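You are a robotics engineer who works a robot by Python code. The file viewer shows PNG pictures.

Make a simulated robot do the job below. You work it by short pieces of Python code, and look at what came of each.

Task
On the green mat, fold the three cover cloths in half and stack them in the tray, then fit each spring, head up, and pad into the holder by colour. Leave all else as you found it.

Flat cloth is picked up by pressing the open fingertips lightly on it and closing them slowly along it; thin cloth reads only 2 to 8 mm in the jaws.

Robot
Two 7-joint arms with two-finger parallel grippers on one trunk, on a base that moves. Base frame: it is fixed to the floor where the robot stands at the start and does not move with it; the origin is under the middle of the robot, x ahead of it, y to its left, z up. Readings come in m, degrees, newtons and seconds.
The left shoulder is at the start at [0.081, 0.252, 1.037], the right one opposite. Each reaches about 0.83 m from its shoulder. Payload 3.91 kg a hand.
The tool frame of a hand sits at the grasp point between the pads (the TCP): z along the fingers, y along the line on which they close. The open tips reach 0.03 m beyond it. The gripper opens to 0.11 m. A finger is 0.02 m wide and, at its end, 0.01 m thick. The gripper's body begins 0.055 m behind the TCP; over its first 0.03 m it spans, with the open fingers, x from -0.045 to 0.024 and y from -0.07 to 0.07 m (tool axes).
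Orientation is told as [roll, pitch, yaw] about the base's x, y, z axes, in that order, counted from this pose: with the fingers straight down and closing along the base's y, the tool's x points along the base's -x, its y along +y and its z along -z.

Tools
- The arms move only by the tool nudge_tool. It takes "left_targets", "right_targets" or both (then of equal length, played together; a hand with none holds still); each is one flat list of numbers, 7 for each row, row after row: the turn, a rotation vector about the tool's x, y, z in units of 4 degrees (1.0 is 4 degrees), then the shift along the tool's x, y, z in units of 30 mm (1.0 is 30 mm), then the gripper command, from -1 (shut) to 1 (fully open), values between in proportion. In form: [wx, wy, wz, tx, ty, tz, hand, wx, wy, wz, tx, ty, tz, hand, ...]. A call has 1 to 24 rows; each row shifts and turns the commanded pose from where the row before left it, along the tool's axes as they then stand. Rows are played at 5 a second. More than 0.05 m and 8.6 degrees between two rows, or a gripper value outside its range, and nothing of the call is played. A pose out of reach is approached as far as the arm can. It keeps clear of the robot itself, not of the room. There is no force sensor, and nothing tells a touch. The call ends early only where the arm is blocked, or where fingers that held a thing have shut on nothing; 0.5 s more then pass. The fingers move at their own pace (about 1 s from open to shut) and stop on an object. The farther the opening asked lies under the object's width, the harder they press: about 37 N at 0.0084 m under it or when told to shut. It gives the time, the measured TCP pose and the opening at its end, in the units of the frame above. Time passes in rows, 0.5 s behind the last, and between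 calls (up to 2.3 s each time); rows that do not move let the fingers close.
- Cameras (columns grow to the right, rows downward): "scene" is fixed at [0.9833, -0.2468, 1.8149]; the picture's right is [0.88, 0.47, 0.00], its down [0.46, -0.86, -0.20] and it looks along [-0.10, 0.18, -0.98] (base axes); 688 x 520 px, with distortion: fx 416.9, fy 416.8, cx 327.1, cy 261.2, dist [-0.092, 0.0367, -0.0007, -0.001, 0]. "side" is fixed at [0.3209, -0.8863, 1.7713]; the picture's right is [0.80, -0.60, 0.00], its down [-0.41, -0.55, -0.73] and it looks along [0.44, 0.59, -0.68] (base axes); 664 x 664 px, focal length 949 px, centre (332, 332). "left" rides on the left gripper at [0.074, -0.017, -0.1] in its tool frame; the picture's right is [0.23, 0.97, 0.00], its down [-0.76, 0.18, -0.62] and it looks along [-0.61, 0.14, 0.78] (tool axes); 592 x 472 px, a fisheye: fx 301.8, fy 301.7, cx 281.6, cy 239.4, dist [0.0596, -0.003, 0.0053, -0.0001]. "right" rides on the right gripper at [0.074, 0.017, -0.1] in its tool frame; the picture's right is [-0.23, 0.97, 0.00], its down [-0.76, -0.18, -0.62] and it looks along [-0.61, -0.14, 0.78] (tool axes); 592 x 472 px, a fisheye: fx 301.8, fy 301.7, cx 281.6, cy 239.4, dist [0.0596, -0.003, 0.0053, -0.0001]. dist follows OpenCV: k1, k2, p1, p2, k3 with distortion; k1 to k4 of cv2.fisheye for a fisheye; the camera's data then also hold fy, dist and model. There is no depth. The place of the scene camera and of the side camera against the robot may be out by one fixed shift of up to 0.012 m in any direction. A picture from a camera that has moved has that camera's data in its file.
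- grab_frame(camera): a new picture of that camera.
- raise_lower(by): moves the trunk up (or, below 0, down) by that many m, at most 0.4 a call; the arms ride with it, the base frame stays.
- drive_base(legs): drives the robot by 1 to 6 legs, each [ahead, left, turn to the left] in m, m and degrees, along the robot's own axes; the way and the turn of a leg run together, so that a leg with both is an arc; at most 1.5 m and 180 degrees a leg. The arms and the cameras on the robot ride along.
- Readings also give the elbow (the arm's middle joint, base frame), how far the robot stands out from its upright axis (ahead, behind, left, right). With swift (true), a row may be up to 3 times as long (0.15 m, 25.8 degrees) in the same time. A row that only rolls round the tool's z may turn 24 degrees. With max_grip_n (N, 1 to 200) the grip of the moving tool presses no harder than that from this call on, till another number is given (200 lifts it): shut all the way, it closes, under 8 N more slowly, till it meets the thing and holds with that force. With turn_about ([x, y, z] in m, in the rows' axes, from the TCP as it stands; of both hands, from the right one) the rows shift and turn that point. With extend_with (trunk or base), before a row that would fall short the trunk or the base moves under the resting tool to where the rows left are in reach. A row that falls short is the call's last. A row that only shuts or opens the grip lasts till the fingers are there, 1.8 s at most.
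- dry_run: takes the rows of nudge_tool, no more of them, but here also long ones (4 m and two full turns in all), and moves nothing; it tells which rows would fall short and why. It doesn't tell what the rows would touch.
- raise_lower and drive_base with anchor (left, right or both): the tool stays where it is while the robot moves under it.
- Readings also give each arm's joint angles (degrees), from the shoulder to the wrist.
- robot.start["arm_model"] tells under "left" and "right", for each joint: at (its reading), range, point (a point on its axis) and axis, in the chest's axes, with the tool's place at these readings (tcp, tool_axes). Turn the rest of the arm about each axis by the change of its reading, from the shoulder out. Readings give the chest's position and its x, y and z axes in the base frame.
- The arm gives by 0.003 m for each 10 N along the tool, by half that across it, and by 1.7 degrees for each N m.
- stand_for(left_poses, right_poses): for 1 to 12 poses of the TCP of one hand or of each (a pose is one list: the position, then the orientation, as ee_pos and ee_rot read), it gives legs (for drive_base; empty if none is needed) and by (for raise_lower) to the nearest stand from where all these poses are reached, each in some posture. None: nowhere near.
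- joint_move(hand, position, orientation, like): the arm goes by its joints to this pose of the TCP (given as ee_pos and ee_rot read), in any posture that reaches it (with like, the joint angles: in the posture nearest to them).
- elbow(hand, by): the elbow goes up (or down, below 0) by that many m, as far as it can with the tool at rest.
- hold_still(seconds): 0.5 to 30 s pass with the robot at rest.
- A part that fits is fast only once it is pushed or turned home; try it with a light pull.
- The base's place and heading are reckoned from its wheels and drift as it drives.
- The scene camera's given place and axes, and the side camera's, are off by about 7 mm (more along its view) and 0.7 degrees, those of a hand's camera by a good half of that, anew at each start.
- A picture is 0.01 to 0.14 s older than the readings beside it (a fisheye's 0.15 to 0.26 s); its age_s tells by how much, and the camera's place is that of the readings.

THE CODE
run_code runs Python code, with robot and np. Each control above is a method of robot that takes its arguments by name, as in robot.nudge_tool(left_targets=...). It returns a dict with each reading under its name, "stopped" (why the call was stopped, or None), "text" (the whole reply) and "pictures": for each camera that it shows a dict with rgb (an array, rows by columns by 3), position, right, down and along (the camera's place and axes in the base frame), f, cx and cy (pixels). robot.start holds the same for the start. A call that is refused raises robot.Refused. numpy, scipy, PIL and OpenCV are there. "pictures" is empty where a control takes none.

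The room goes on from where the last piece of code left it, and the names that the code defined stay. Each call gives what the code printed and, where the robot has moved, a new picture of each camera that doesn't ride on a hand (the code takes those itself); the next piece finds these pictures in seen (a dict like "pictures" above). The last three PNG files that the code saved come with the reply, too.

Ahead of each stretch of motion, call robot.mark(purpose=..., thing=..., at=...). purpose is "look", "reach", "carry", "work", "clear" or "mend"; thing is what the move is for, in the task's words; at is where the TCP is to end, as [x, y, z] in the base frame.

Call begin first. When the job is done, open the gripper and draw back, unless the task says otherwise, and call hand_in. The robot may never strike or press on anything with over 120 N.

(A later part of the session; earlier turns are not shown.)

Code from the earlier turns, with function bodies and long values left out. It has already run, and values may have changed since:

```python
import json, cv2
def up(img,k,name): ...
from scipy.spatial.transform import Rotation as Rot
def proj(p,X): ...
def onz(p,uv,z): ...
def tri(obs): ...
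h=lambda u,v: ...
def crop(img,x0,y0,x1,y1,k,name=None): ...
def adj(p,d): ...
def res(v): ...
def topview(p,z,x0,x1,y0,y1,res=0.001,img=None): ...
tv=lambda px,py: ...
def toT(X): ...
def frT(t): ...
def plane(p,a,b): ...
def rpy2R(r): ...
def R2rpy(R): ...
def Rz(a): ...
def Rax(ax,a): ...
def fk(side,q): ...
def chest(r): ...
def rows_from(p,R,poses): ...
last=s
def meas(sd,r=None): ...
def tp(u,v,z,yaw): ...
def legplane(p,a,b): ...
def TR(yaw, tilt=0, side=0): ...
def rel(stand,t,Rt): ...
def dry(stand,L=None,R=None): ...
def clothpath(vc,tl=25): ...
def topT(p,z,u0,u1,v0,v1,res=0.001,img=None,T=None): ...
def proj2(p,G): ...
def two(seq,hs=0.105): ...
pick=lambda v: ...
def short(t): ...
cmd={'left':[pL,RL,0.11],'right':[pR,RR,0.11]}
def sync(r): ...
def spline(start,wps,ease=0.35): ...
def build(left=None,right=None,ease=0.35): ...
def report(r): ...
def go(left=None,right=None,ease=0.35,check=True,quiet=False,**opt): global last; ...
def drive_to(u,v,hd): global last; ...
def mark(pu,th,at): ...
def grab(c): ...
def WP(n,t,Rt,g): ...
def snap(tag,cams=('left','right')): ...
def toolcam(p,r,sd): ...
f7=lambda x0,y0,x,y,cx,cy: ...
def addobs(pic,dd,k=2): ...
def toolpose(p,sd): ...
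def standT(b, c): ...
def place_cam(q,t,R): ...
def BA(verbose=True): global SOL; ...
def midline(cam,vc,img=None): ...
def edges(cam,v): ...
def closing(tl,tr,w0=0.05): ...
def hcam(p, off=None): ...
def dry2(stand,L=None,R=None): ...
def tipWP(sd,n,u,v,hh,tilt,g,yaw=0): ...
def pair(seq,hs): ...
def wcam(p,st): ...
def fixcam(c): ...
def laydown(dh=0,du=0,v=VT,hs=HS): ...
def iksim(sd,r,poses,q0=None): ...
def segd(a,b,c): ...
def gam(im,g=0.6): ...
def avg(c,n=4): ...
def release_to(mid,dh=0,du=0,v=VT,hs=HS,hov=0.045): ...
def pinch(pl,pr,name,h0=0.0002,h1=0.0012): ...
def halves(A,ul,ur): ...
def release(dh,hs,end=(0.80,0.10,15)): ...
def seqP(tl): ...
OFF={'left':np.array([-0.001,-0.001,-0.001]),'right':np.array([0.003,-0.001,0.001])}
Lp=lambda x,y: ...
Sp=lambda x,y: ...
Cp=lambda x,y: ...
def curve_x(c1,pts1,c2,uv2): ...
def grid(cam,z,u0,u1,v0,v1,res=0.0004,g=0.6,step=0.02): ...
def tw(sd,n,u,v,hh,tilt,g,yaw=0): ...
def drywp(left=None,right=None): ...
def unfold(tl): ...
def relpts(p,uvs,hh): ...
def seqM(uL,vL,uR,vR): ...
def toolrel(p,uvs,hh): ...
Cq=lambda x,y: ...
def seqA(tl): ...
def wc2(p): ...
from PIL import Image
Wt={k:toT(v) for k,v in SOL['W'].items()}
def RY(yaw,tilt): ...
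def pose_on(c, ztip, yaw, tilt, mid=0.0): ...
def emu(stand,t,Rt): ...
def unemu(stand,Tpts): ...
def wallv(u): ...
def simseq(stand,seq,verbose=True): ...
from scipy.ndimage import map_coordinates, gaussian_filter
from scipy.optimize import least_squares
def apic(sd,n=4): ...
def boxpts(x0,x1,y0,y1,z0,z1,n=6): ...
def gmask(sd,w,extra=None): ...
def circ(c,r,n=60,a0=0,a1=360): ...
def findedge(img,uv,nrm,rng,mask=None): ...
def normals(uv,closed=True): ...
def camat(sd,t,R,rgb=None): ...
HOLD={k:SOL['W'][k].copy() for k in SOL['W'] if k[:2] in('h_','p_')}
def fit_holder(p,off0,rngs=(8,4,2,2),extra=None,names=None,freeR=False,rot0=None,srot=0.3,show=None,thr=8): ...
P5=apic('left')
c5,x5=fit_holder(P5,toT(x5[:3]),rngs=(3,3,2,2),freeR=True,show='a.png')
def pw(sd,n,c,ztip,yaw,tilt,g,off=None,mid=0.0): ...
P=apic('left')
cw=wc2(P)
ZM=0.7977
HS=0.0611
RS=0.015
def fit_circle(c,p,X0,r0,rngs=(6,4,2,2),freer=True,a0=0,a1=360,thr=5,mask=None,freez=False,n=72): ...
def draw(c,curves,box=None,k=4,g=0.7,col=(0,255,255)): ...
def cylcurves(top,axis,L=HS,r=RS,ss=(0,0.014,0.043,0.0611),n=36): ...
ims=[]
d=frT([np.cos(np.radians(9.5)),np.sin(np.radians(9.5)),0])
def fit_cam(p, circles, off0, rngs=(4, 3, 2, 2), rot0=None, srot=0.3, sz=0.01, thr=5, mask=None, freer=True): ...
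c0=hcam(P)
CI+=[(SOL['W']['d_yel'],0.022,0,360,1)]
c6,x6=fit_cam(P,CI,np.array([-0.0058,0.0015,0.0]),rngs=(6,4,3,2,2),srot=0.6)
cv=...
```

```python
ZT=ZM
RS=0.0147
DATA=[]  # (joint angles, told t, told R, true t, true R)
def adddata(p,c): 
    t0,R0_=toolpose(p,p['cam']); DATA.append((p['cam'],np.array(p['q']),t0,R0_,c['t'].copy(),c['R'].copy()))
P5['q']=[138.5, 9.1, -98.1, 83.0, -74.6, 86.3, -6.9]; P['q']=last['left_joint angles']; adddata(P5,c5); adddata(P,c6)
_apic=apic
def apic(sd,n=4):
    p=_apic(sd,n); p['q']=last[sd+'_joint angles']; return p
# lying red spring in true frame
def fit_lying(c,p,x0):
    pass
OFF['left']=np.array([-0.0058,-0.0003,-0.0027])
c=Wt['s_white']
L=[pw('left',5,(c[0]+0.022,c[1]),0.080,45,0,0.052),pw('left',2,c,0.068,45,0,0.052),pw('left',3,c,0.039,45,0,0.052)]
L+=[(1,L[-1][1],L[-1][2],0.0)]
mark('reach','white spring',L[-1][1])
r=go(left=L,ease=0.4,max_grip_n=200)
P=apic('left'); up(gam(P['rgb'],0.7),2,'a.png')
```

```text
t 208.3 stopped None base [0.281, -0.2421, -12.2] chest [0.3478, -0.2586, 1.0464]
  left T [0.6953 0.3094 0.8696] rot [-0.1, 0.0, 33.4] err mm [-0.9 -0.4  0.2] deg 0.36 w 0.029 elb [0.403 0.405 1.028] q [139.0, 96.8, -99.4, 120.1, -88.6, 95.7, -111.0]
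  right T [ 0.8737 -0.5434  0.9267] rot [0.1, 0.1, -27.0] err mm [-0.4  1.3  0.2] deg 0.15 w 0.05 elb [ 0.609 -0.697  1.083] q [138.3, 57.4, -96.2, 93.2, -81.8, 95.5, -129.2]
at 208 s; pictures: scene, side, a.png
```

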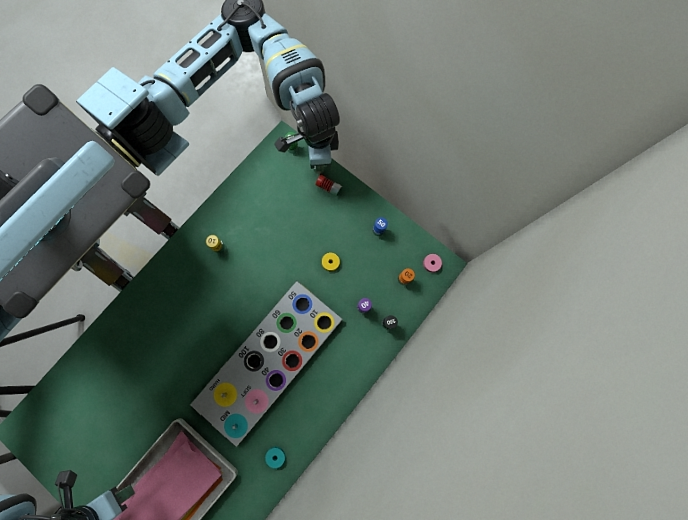

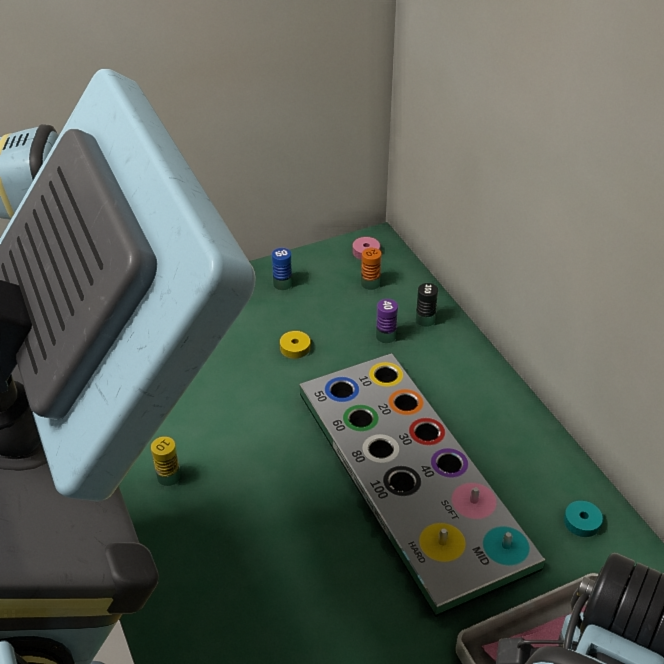

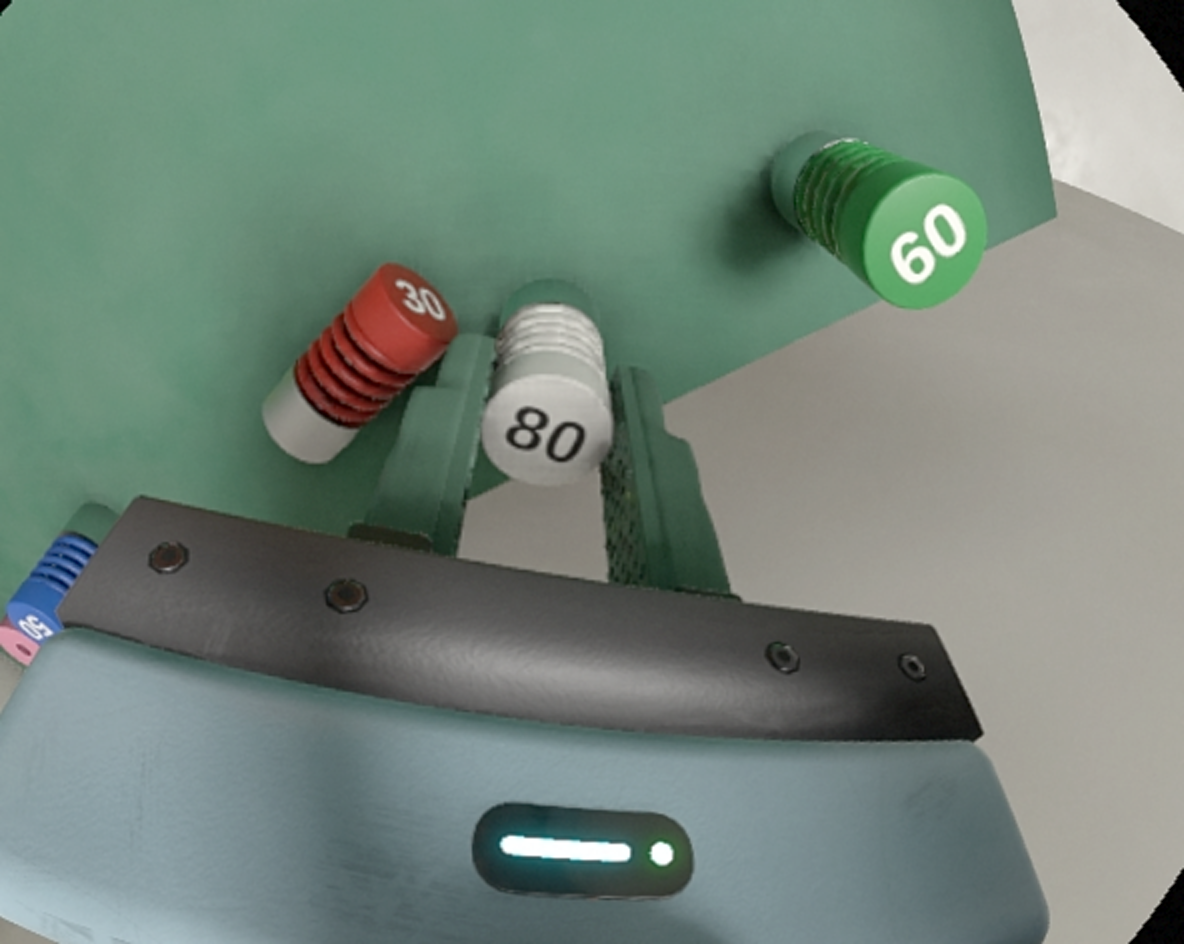

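```python
CI=[(SOL['W'][n],RS,0,360,0) for n in('s_white','s_green')]
c7,x7=fit_cam(P,CI,np.array([-0.005,-0.0003,-0.0027]),rngs=(6,4,3,2,2),srot=0.3,rot0=frT([0,0,np.radians(0.43)]),freer=False,mask=np.zeros((472,592),np.uint8)); adddata(P,c7); PW=P
def ring3(X,axis,r,n=72,a0=0,a1=360,e1=None):
    axis=np.asarray(axis,float)/np.linalg.norm(axis)
    e1=np.array([0,1.,0]) if e1 is None else np.asarray(e1,float); e1=e1-axis*(e1@axis); e1/=np.linalg.norm(e1); e2=np.cross(e1,axis)
    a=np.radians(np.linspace(a0,a1,n,endpoint=(a1-a0)<360)); return X+r*(np.outer(np.cos(a),e2)+np.outer(np.sin(a),e1))
def fit_inhand(p,top0,axis,r=None,rngs=(5,3,2,2),sig=(1,1,0.0007),thr=4,arcs=((0,360),)):
    r=r or RS; c=dict(SOL['HC'][p['cam']]); c['rgb']=p['rgb']; img=gaussian_filter(255*(p['f32']/255)**0.7,(0.6,0.6,0)); x=np.array(top0,float); top0=x.copy()
    pts=lambda x:[ring3(x,axis,r,72 if a1-a0>=360 else 30,a0,a1) for a0,a1 in arcs]
    for rng in rngs:
        uvs=[proj(c,q) for q in pts(x)]; nr=np.concatenate([normals(u,a1-a0>=360) for u,(a0,a1) in zip(uvs,arcs)]); uv=np.concatenate(uvs); e,st,ok=findedge(img,uv,nr,rng); ok&=st>thr
        so=least_squares(lambda x:np.r_[((proj(c,np.concatenate(pts(x)))-e)*nr).sum(1)[ok]/0.5,(x-top0)/np.array(sig)*3],x,x_scale=0.001,loss='cauchy',f_scale=1.0 if rng<3 else 3); x=so.x
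    print('in hand mm',(x*1000).round(2),'n',ok.sum(),'med',np.median(abs(so.fun[:-3])*0.5).round(2)); return x,c
top=c7['R'].T@(SOL['W']['s_white']-c7['t']); print('from world',top*1000,'axis',c7['R'].T@[0,0,-1])
xh,hc=fit_inhand(P,top,[0,0,1])
Image.fromarray(draw(hc,cylcurves(xh,[0,0,1],r=RS,ss=(0,0.013,0.041,0.0611)),k=7)).save('a.png')
# red spring: head face circle
d=frT([np.cos(np.radians(9.5)),np.sin(np.radians(9.5)),0])
X0=onz(c7,[h(416,298)],ZM+0.0147)[0]; print('red head',toT(X0))
Image.fromarray(draw(c7,cylcurves(X0,d,r=RS,ss=(0,0.013,0.041,0.0611)),k=7)).save('b.png')
Image.fromarray(draw(c6,cylcurves(X0,d,r=RS,ss=(0,0.013,0.041,0.0611)),k=7)).save('c.png')
```

```text
fit off mm [-4.01  0.26 -3.11] rot [-0.23  1.11  1.58] dr [-0.21  0.  ] n 116 med px 0.22
from world [ 0.40397193 -0.11057653  7.97151274] axis [-0.01712773 -0.00864581  0.99981746]
in hand mm [ 0.01 -0.06  8.48] n 69 med 0.19
red head [0.71449817 0.27884617 0.8124    ]
at 208 s; pictures: a.png, b.png, c.png
```

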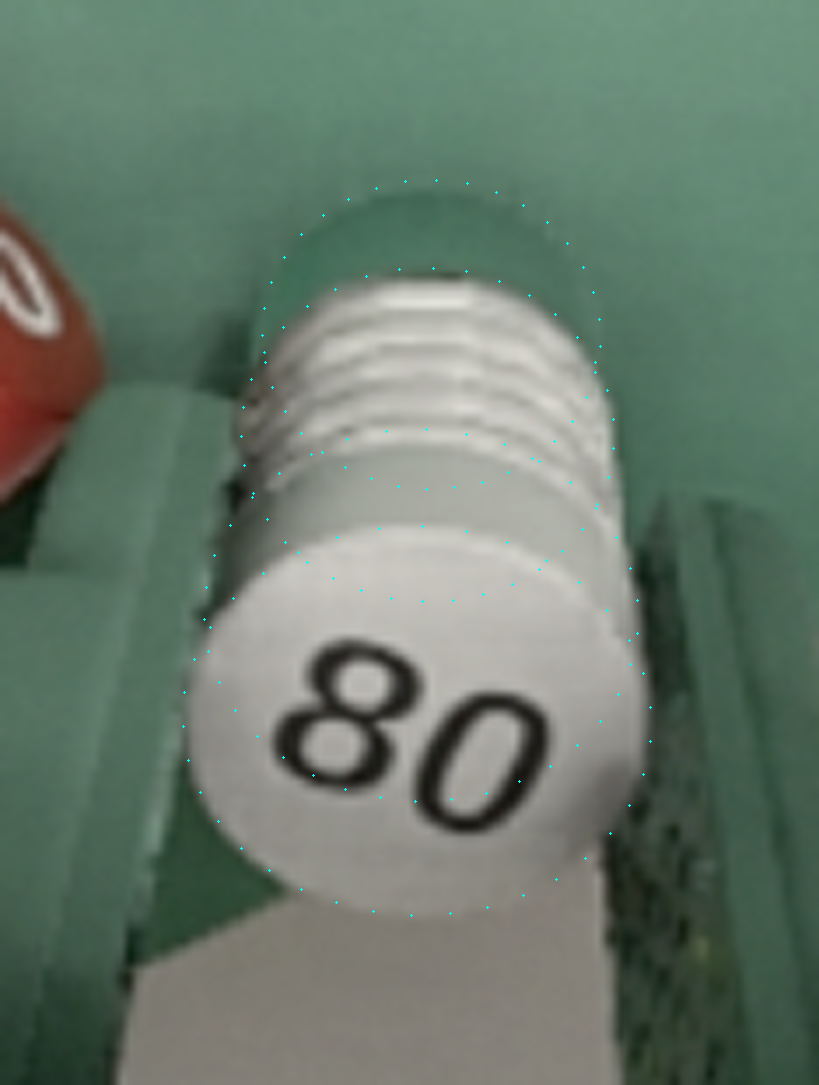

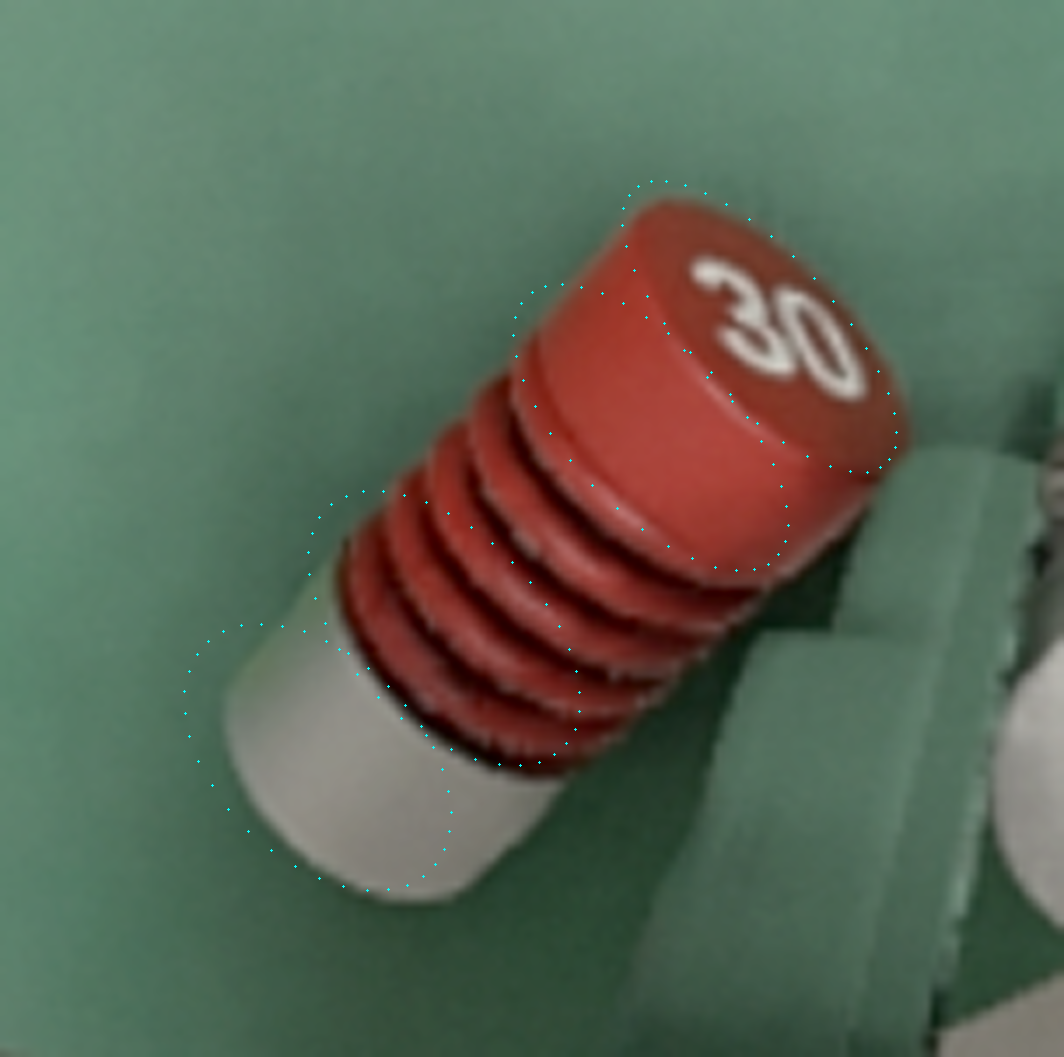

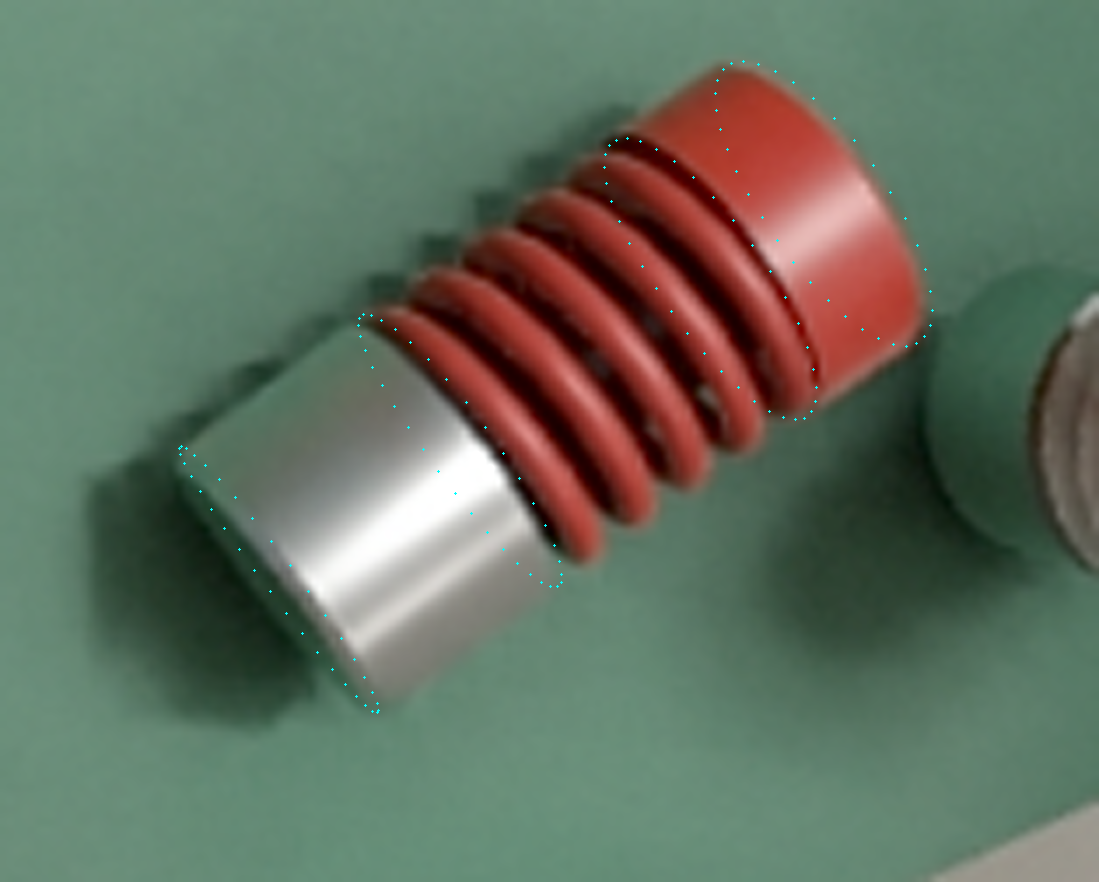

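```python
DATA.pop()
ZH=0.8200-ZM
INH=dict(top=xh.copy(),axis=np.array([0,0,1.]),L=0.0608)
def footpt(): return INH['top']+INH['L']*INH['axis']
def fw(sd,n,c,zf,yaw,tilt,g,off=None):
    R=RY(yaw,tilt); t=np.array([c[0],c[1],ZM+zf])-R@footpt(); return WP(n,t-(OFF[sd] if off is None else off),R,g)
p0,Ra,_=cmd['left']; hW=Wt['h_white']; oh=np.array([-0.0015,0.0035,-0.001])
L=[(3,p0+[0,0,0.038],Ra,0.0),fw('left',6,(0.80,0.10),0.062,45,0,0.0,oh),fw('left',6,(hW[0]-0.003,hW[1]+0.008),ZH+0.024,45,0,0.0,oh),fw('left',2,hW,ZH+0.014,45,0,0.0,oh)]
mark('carry','white spring',L[-1][1])
r=go(left=L,ease=0.4)
P=apic('left')
def heldmask():
    a=INH['axis']; return [np.concatenate(cylcurves(INH['top'],a,r=INH.get('r',RS)+0.001,ss=(0,INH['L'])))]
c8,x8=fit_holder(P,oh,rngs=(5,4,3,2,2),extra=heldmask(),rot0=frT([0,0,np.radians(0.4)]),show='a.png')
```

```text
Traceback (most recent call last):
  File "code81", line 11, in <module>
    r=go(left=L,ease=0.4)
  File "code8", line 29, in go
    kw,ends=build(left,right,ease)
            ~~~~~^^^^^^^^^^^^^^^^^
  File "code8", line 20, in build
    assert mt<=0.05 and mr<=8.6 and len(A)<=24,(sd,mt,mr,len(A))
           ^^^^^^^^^^^^^^^^^^^^^^^^^^^^^^^^^^^
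AssertionError: ('left', np.float64(0.05212702512643332), np.float64(0.0), 17)
at 208 s; pictures: none, as the robot has not moved
```

```python
L=[(3,p0+[0,0,0.038],Ra,0.0),fw('left',7,(0.80,0.10),0.062,45,0,0.0,oh),fw('left',7,(hW[0]-0.003,hW[1]+0.008),ZH+0.024,45,0,0.0,oh),fw('left',2,hW,ZH+0.014,45,0,0.0,oh)]
mark('carry','white spring',L[-1][1])
r=go(left=L,ease=0.4)
P=apic('left')
def heldmask():
    a=INH['axis']; return [np.concatenate(cylcurves(INH['top'],a,r=INH.get('r',RS)+0.001,ss=(0,INH['L'])))]
c8,x8=fit_holder(P,oh,rngs=(5,4,3,2,2),extra=heldmask(),rot0=frT([0,0,np.radians(0.4)]),show='a.png')
```

```text
t 212.6 stopped None base [0.281, -0.2421, -12.2] chest [0.3477, -0.2587, 1.0476]
  left T [ 0.8931 -0.1085  0.905 ] rot [0.0, 0.0, 33.3] err mm [-0.   0.1  0.7] deg 0.25 w 0.029 elb [0.729 0.153 1.097] q [135.2, 19.4, -96.7, 83.5, -79.0, 88.4, -71.3]
  right T [ 0.8738 -0.5433  0.9267] rot [0.1, 0.1, -27.0] err mm [-0.3  1.4  0.2] deg 0.15 w 0.05 elb [ 0.609 -0.697  1.084] q [138.1, 57.3, -96.3, 93.2, -81.9, 95.3, -129.3]
holder fit off mm [-1.28  2.53 -1.57] rot [0.14 0.22 0.38] dr [0.08 0.  ] n 269 med px 0.15 ['h_black', 'h_or', 'h_pur', 'h_red', 'h_white', 'p_mid', 'p_soft']
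at 213 s; pictures: scene, side, a.png
```

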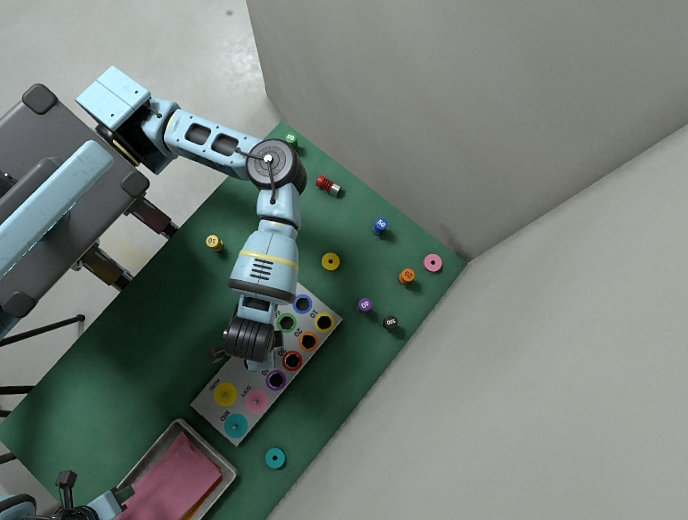

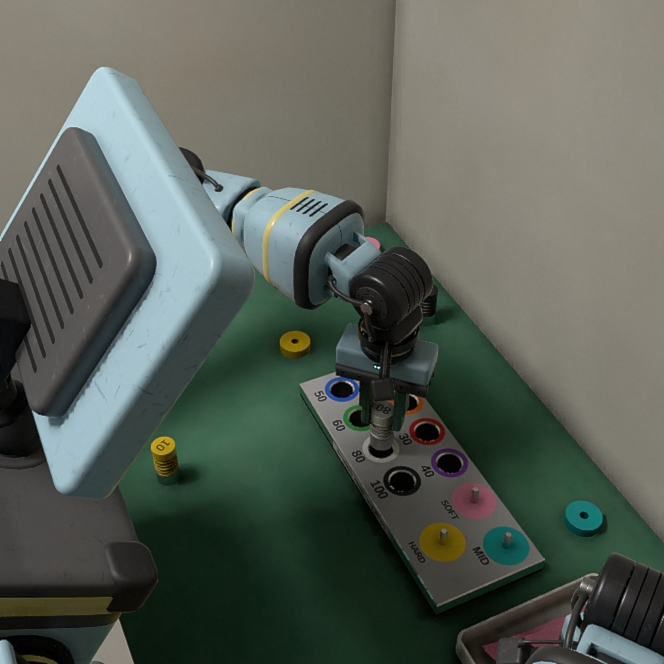

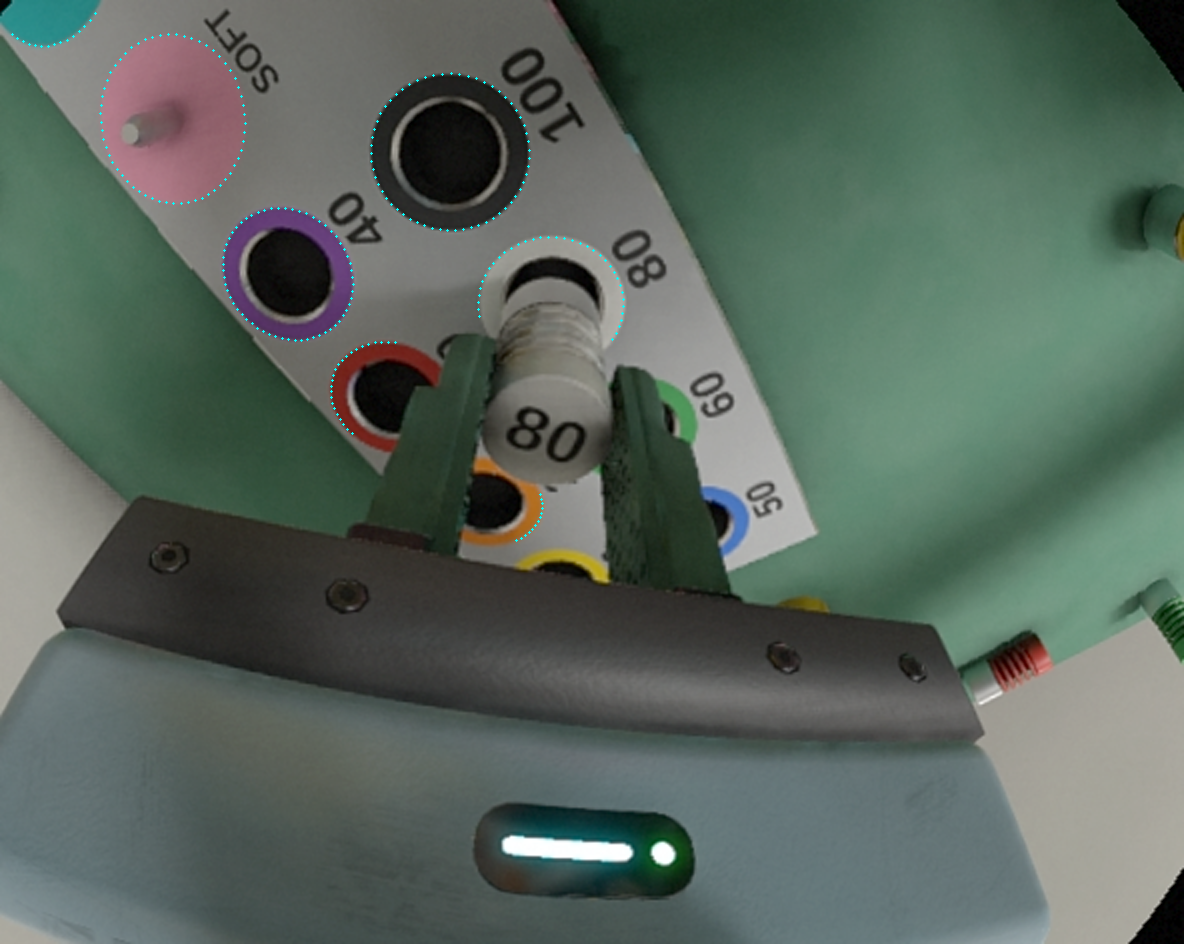

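```python
adddata(P,c8)
def state(c,hole,show=None,k=7):
    f=c['t']+c['R']@footpt(); a=toT(c['R']@INH['axis']); e=toT(f)-toT(HOLD[hole])
    print('foot - hole mm',(e*1000).round(2),'axis lean deg (u,v)',np.degrees(a[:2]).round(2))
    if show:
        r_=INH.get('r',RS); cv=cylcurves(c['t']+c['R']@INH['top'],c['R']@INH['axis'],r=r_,ss=(0,INH['L']))+[circ(HOLD[hole],0.0172 if hole[0]=='h' else 0.0047,48)]
        Image.fromarray(draw(c,cv,k=k)).save(show)
    return e,a
xh2,hc=fit_inhand(P,INH['top'],[0,0,1])
e,a=state(c8,'h_white','a.png')
im=grid(c8,0.8200,0.86,0.925,-0.20,-0.07,res=0.00012,step=0.005,g=0.7); Image.fromarray(im).save('b.png'); print(toT(c8['position']))
for r0 in(0.0152,0.0172):
    x,m,n=fit_circle(c8,P,HOLD['h_black']-[0,0,0.002*(r0<0.016)],r0,rngs=(1.5,1.5,1.5)); print(toT(x[:3]).round(4),x[3],m,n)
```

```text
in hand mm [0.   0.21 8.56] n 63 med 0.22
foot - hole mm [-0.76 -0.78 13.9 ] axis lean deg (u,v) [-0.2  0.1]
[ 0.85032689 -0.16831951  1.00457854]
[ 0.8914 -0.1631  0.818 ] 0.01539209386898062 0.08568446007348905 72
[ 0.8913 -0.1631  0.82  ] 0.017233439191443524 0.06529989995273715 72
at 213 s; pictures: a.png, b.png
```

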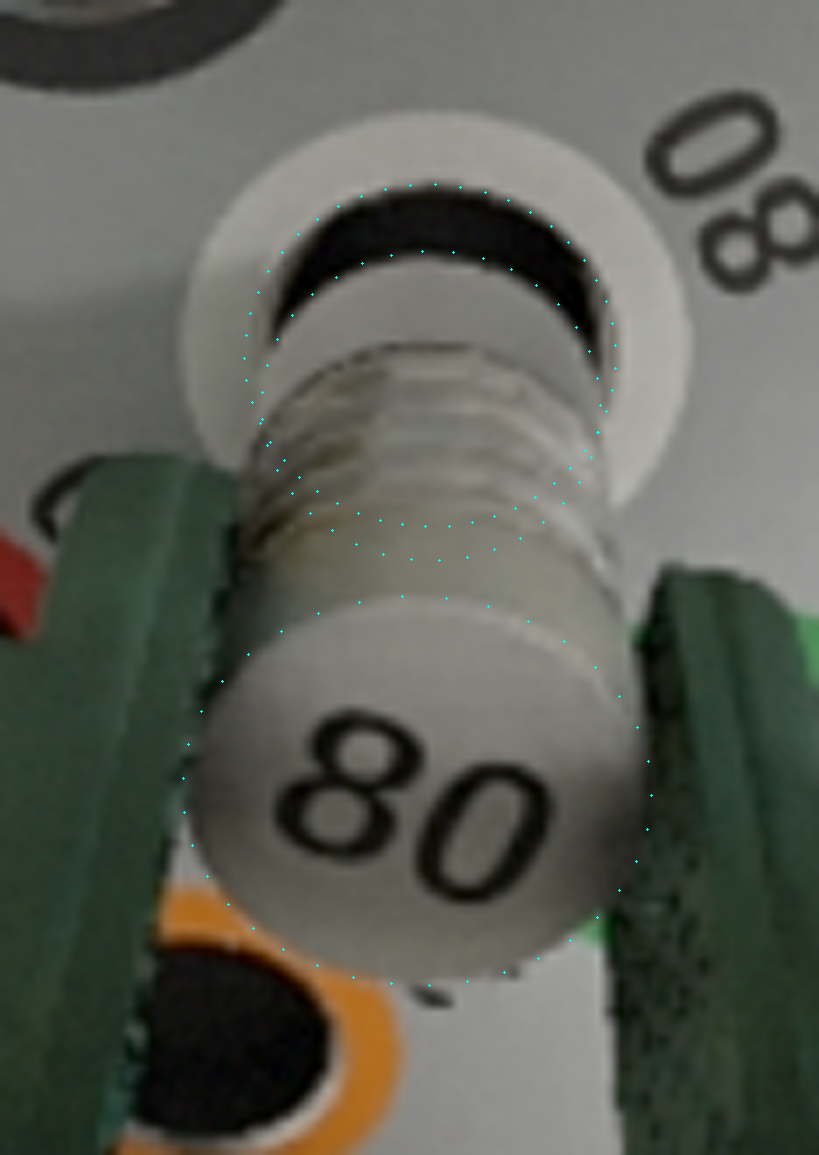

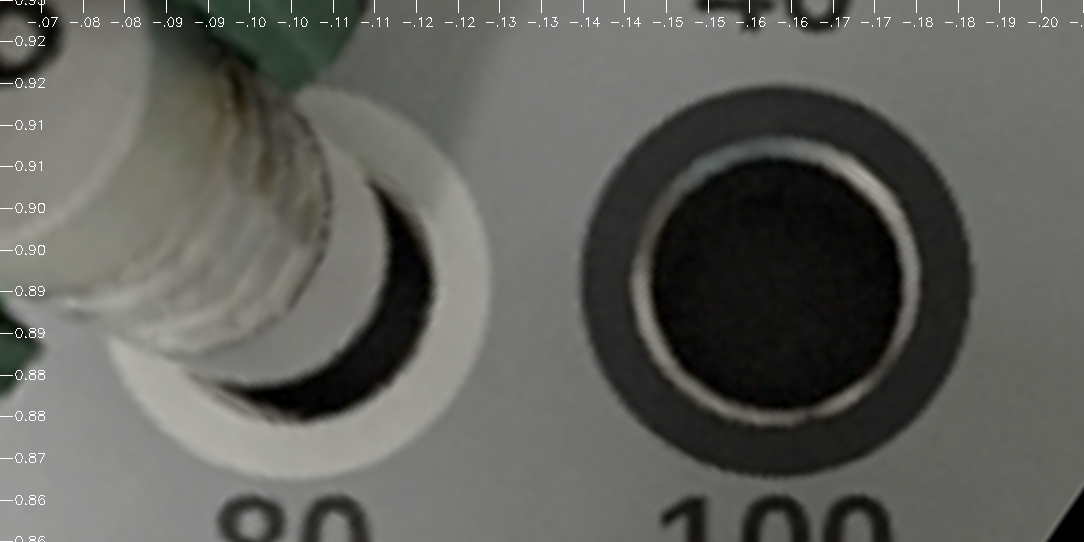

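```python
p0,Ra,_=cmd['left']; pm,_=meas('left')
dxy=frT([0.0005,0.0005,0]); base=np.array([pm[0],pm[1],0])+dxy; z0=pm[2]-e[2]   # told z at which the foot is level with the holder's top
def at(dz): return base+[0,0,z0+dz]
L=[(2,at(0.004),Ra,0.0),(2,at(-0.004),Ra,0.0),(4,at(-0.020),Ra,0.0)]
mark('carry','white spring',L[-1][1])
r=go(left=L,ease=0.5)
P=apic('left')
c9,x9=fit_holder(P,toT(x8[:3]),rngs=(4,3,2,2),extra=heldmask(),rot0=frT([0,0,np.radians(0.4)]),show='a.png')
xh2,hc=fit_inhand(P,INH['top'],[0,0,1]); state(c9,'h_white','b.png')
```

```text
t 214.3 stopped None base [0.281, -0.2421, -12.2] chest [0.3472, -0.2586, 1.0477]
  left T [ 0.8931 -0.1088  0.8751] rot [-0.2, 0.1, 33.3] err mm [-0.5 -0.8  4. ] deg 0.34 w 0.029 elb [0.731 0.154 1.082] q [132.4, 19.6, -97.8, 84.1, -81.3, 85.9, -71.0]
  right T [ 0.8734 -0.5433  0.927 ] rot [0.1, 0.0, -27.1] err mm [-0.7  1.4  0.5] deg 0.18 w 0.05 elb [ 0.609 -0.697  1.084] q [138.0, 57.4, -96.3, 93.2, -81.9, 95.3, -129.3]
holder fit off mm [-1.47  2.29 -1.45] rot [0.2  0.31 0.34] dr [0.11 0.01] n 237 med px 0.13 ['h_black', 'h_or', 'h_pur', 'h_red', 'h_white', 'p_soft']
in hand mm [-0.1   0.14  8.68] n 67 med 0.22
foot - hole mm [ -0.8   -1.19 -15.81] axis lean deg (u,v) [-0.24  0.01]
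at 214 s; pictures: scene, side, a.png, b.png
```

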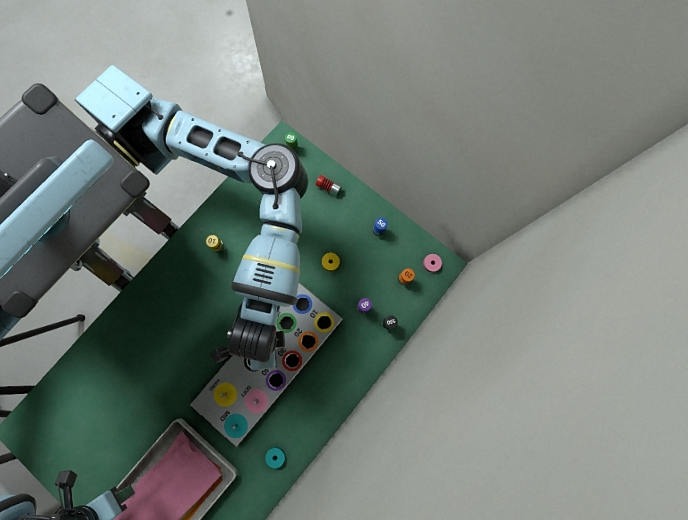

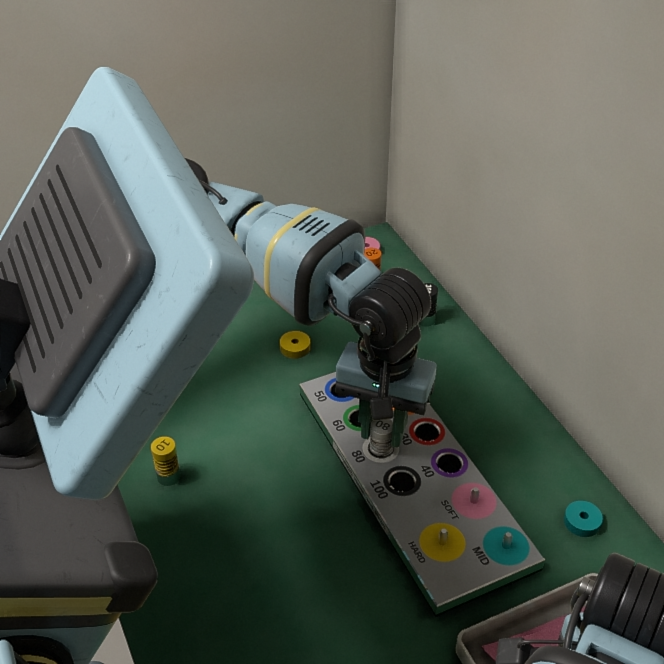

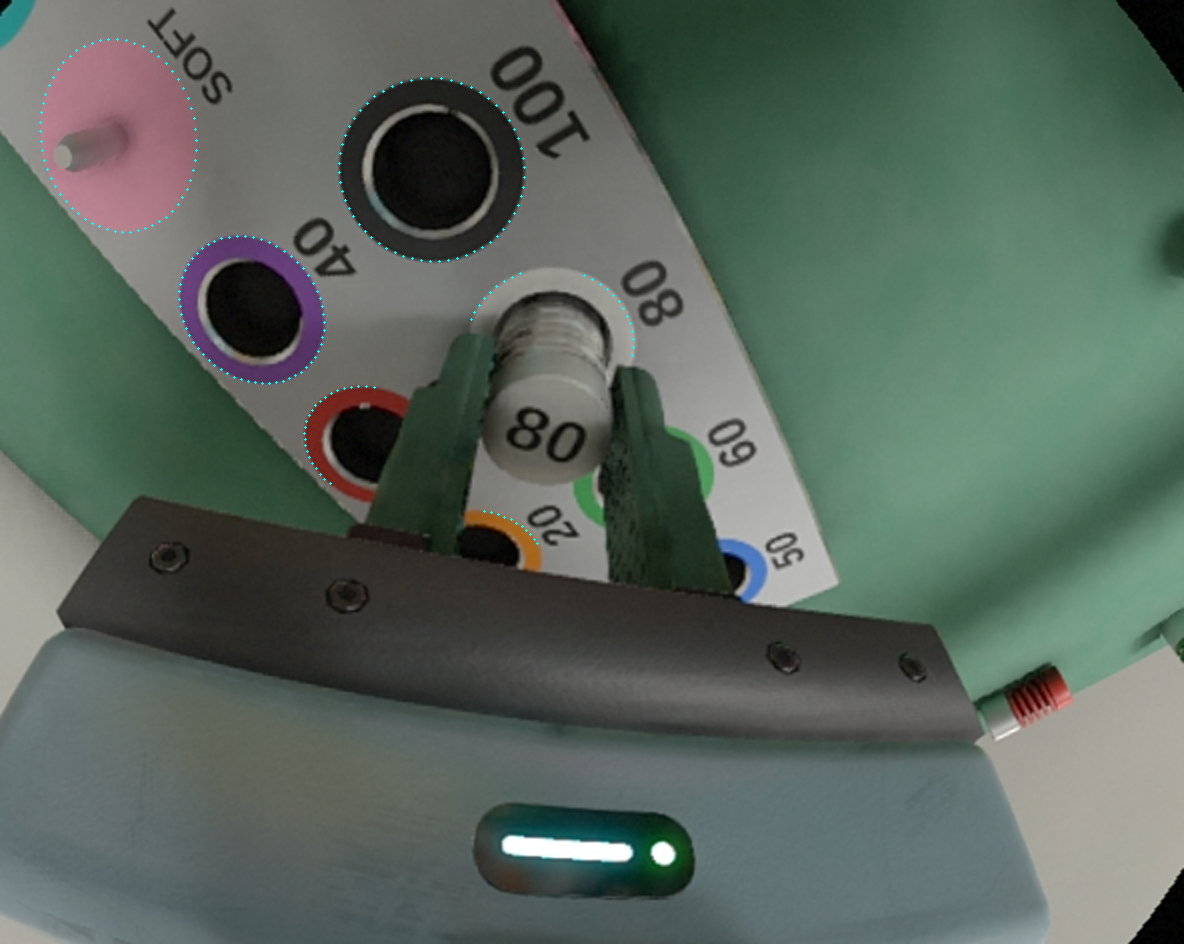

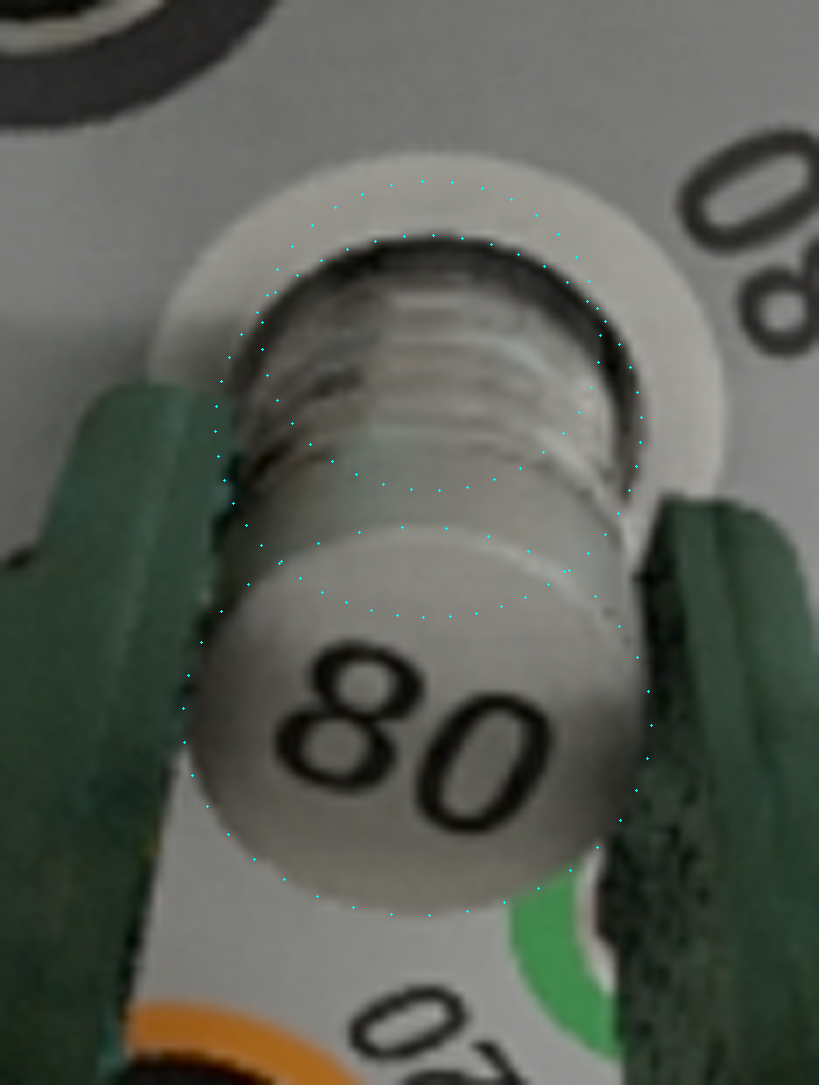

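```python
L=[(4,at(-0.0305),Ra,0.0)]
mark('work','white spring',at(-0.016))
r=go(left=L,ease=0.7)
P=apic('left')
c9,x9=fit_holder(P,toT(x8[:3]),rngs=(4,3,2,2),extra=heldmask(),rot0=frT([0,0,np.radians(0.4)]),show='a.png')
xh2,hc=fit_inhand(P,INH['top'],[0,0,1],sig=(0.0005,0.001,0.01)); state(c9,'h_white','b.png'); print('top above holder',(c9['t']+c9['R']@xh2)[2]-0.82)
```

```text
t 215.3 stopped None base [0.281, -0.2421, -12.2] chest [0.3459, -0.258, 1.0479]
  left T [ 0.8931 -0.1086  0.875 ] rot [-0.4, 0.1, 33.4] err mm [-0.5 -0.6 14.4] deg 0.54 w 0.029 elb [0.731 0.154 1.08 ] q [132.2, 19.6, -97.7, 83.9, -81.5, 85.7, -71.1]
  right T [ 0.8723 -0.543   0.9274] rot [0.1, 0.0, -27.0] err mm [-1.8  1.7  0.9] deg 0.11 w 0.05 elb [ 0.609 -0.697  1.084] q [138.0, 57.4, -96.4, 93.2, -81.9, 95.2, -129.3]
holder fit off mm [-1.61  2.35 -1.55] rot [0.1  0.33 0.32] dr [0.12 0.01] n 237 med px 0.13 ['h_black', 'h_or', 'h_pur', 'h_red', 'h_white', 'p_soft']
in hand mm [-0.06  0.14  8.54] n 69 med 0.24
foot - hole mm [ -0.67  -1.24 -15.94] axis lean deg (u,v) [-0.12 -0.3 ]
top above holder 0.04501540367876877
at 215 s; pictures: scene, side, a.png, b.png
```

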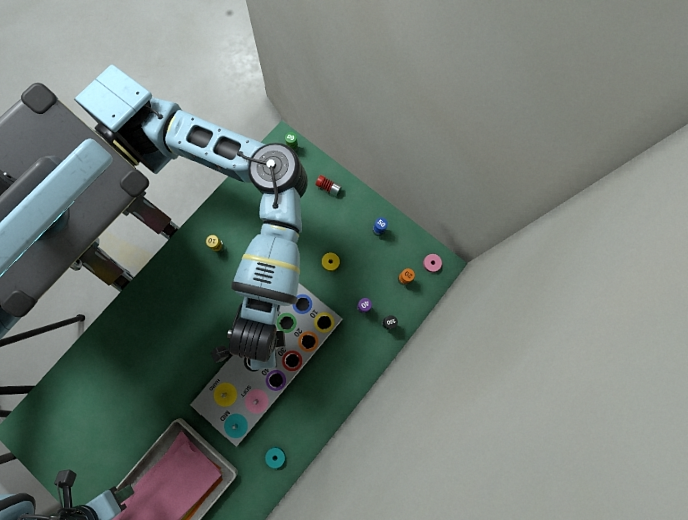

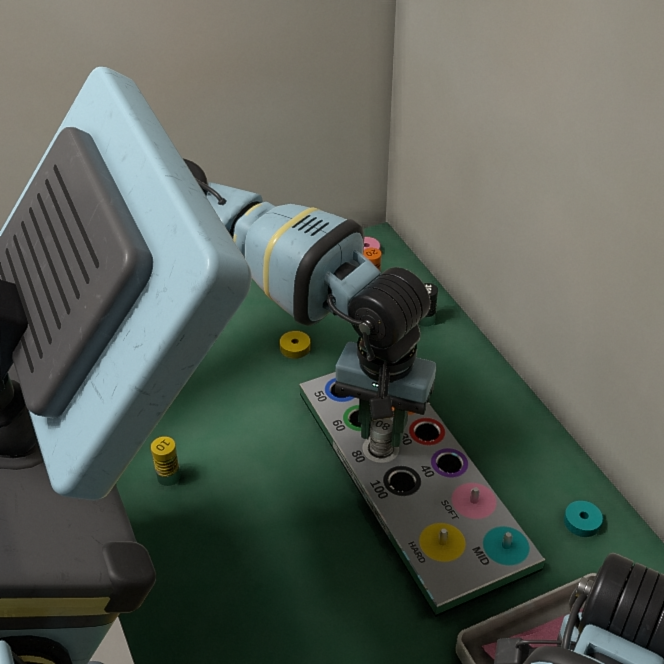

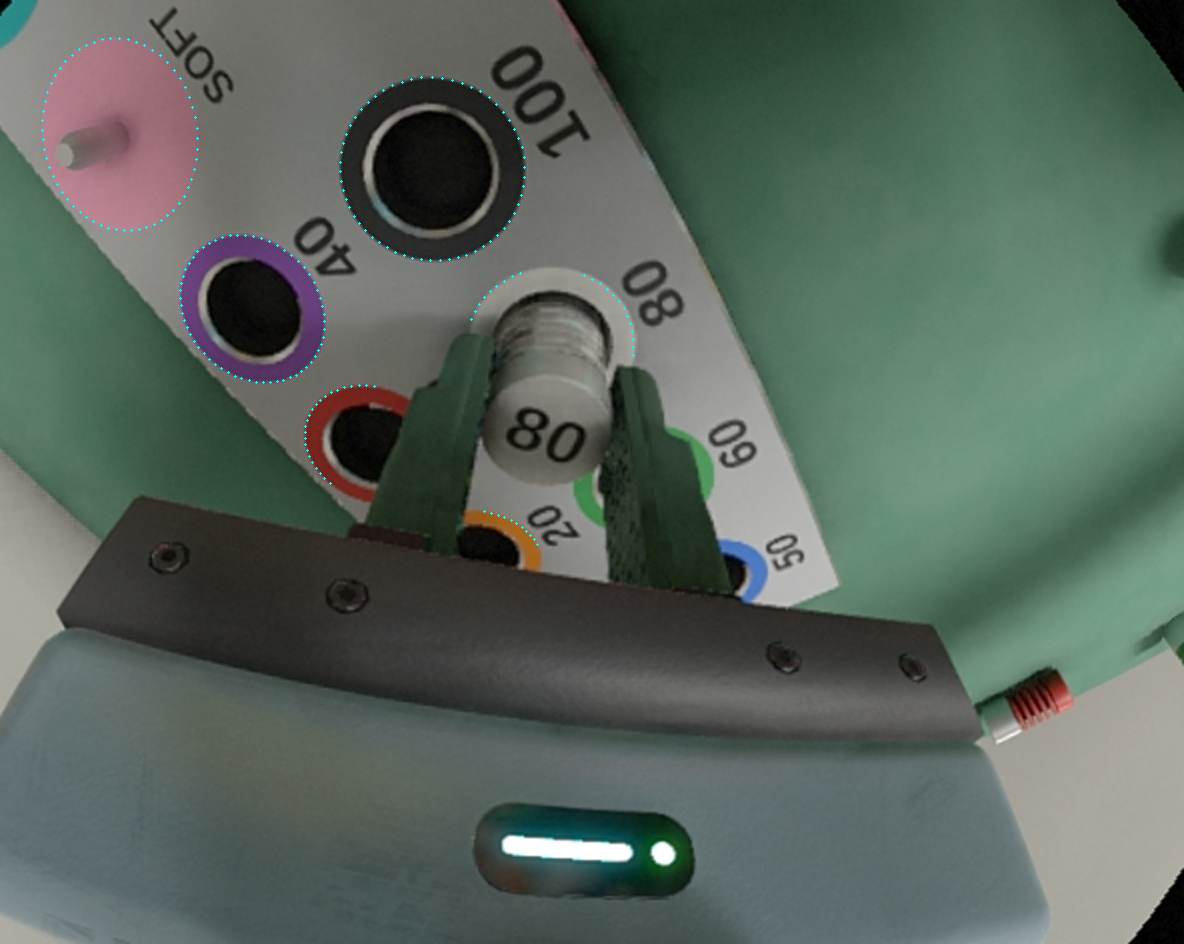

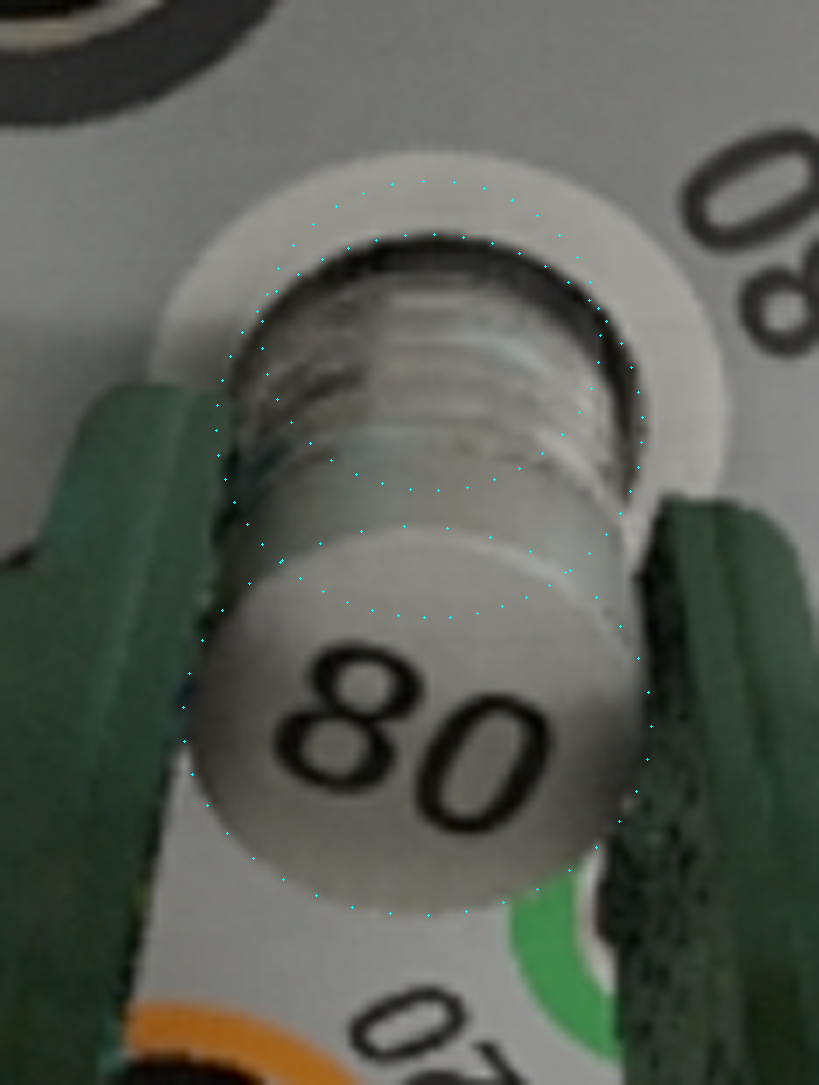

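```python
zs=meas('left')[0][2]
L=[(3,at(-0.0158),Ra,0.0),(2,at(-0.0135),Ra,0.0)]
mark('work','white spring',at(-0.016))
r=go(left=L,ease=0.7)
print('rise mm',(meas('left')[0][2]-zs)*1000)
P=apic('left')
c9,x9=fit_holder(P,toT(x8[:3]),rngs=(4,3,2,2),extra=heldmask(),rot0=frT([0,0,np.radians(0.4)]))
xh2,hc=fit_inhand(P,INH['top'],[0,0,1],sig=(0.0005,0.001,0.01)); state(c9,'h_white','b.png'); print('top above holder',(c9['t']+c9['R']@xh2)[2]-0.82)
```

```text
t 216.6 stopped None base [0.281, -0.2421, -12.2] chest [0.3476, -0.2586, 1.0478]
  left T [ 0.8934 -0.1087  0.8777] rot [0.0, 0.0, 33.3] err mm [-0.3 -0.7  0.1] deg 0.25 w 0.029 elb [0.731 0.154 1.082] q [132.5, 19.6, -97.4, 84.0, -81.2, 86.4, -71.0]
  right T [ 0.8739 -0.5434  0.9268] rot [0.1, 0.0, -27.1] err mm [-0.3  1.3  0.3] deg 0.18 w 0.05 elb [ 0.609 -0.697  1.084] q [138.1, 57.4, -96.3, 93.2, -81.9, 95.3, -129.3]
rise mm 2.7000000000000357
holder fit off mm [-1.53  2.55 -1.94] rot [0.08 0.32 0.34] dr [0.12 0.01] n 244 med px 0.13 ['h_black', 'h_or', 'h_pur', 'h_red', 'h_white', 'p_soft']
in hand mm [-0.28  0.09  8.83] n 68 med 0.23
foot - hole mm [ -0.69  -0.84 -13.53] axis lean deg (u,v) [-0.34  0.01]
top above holder 0.04713829819599924
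at 217 s; pictures: scene, side, b.png
```

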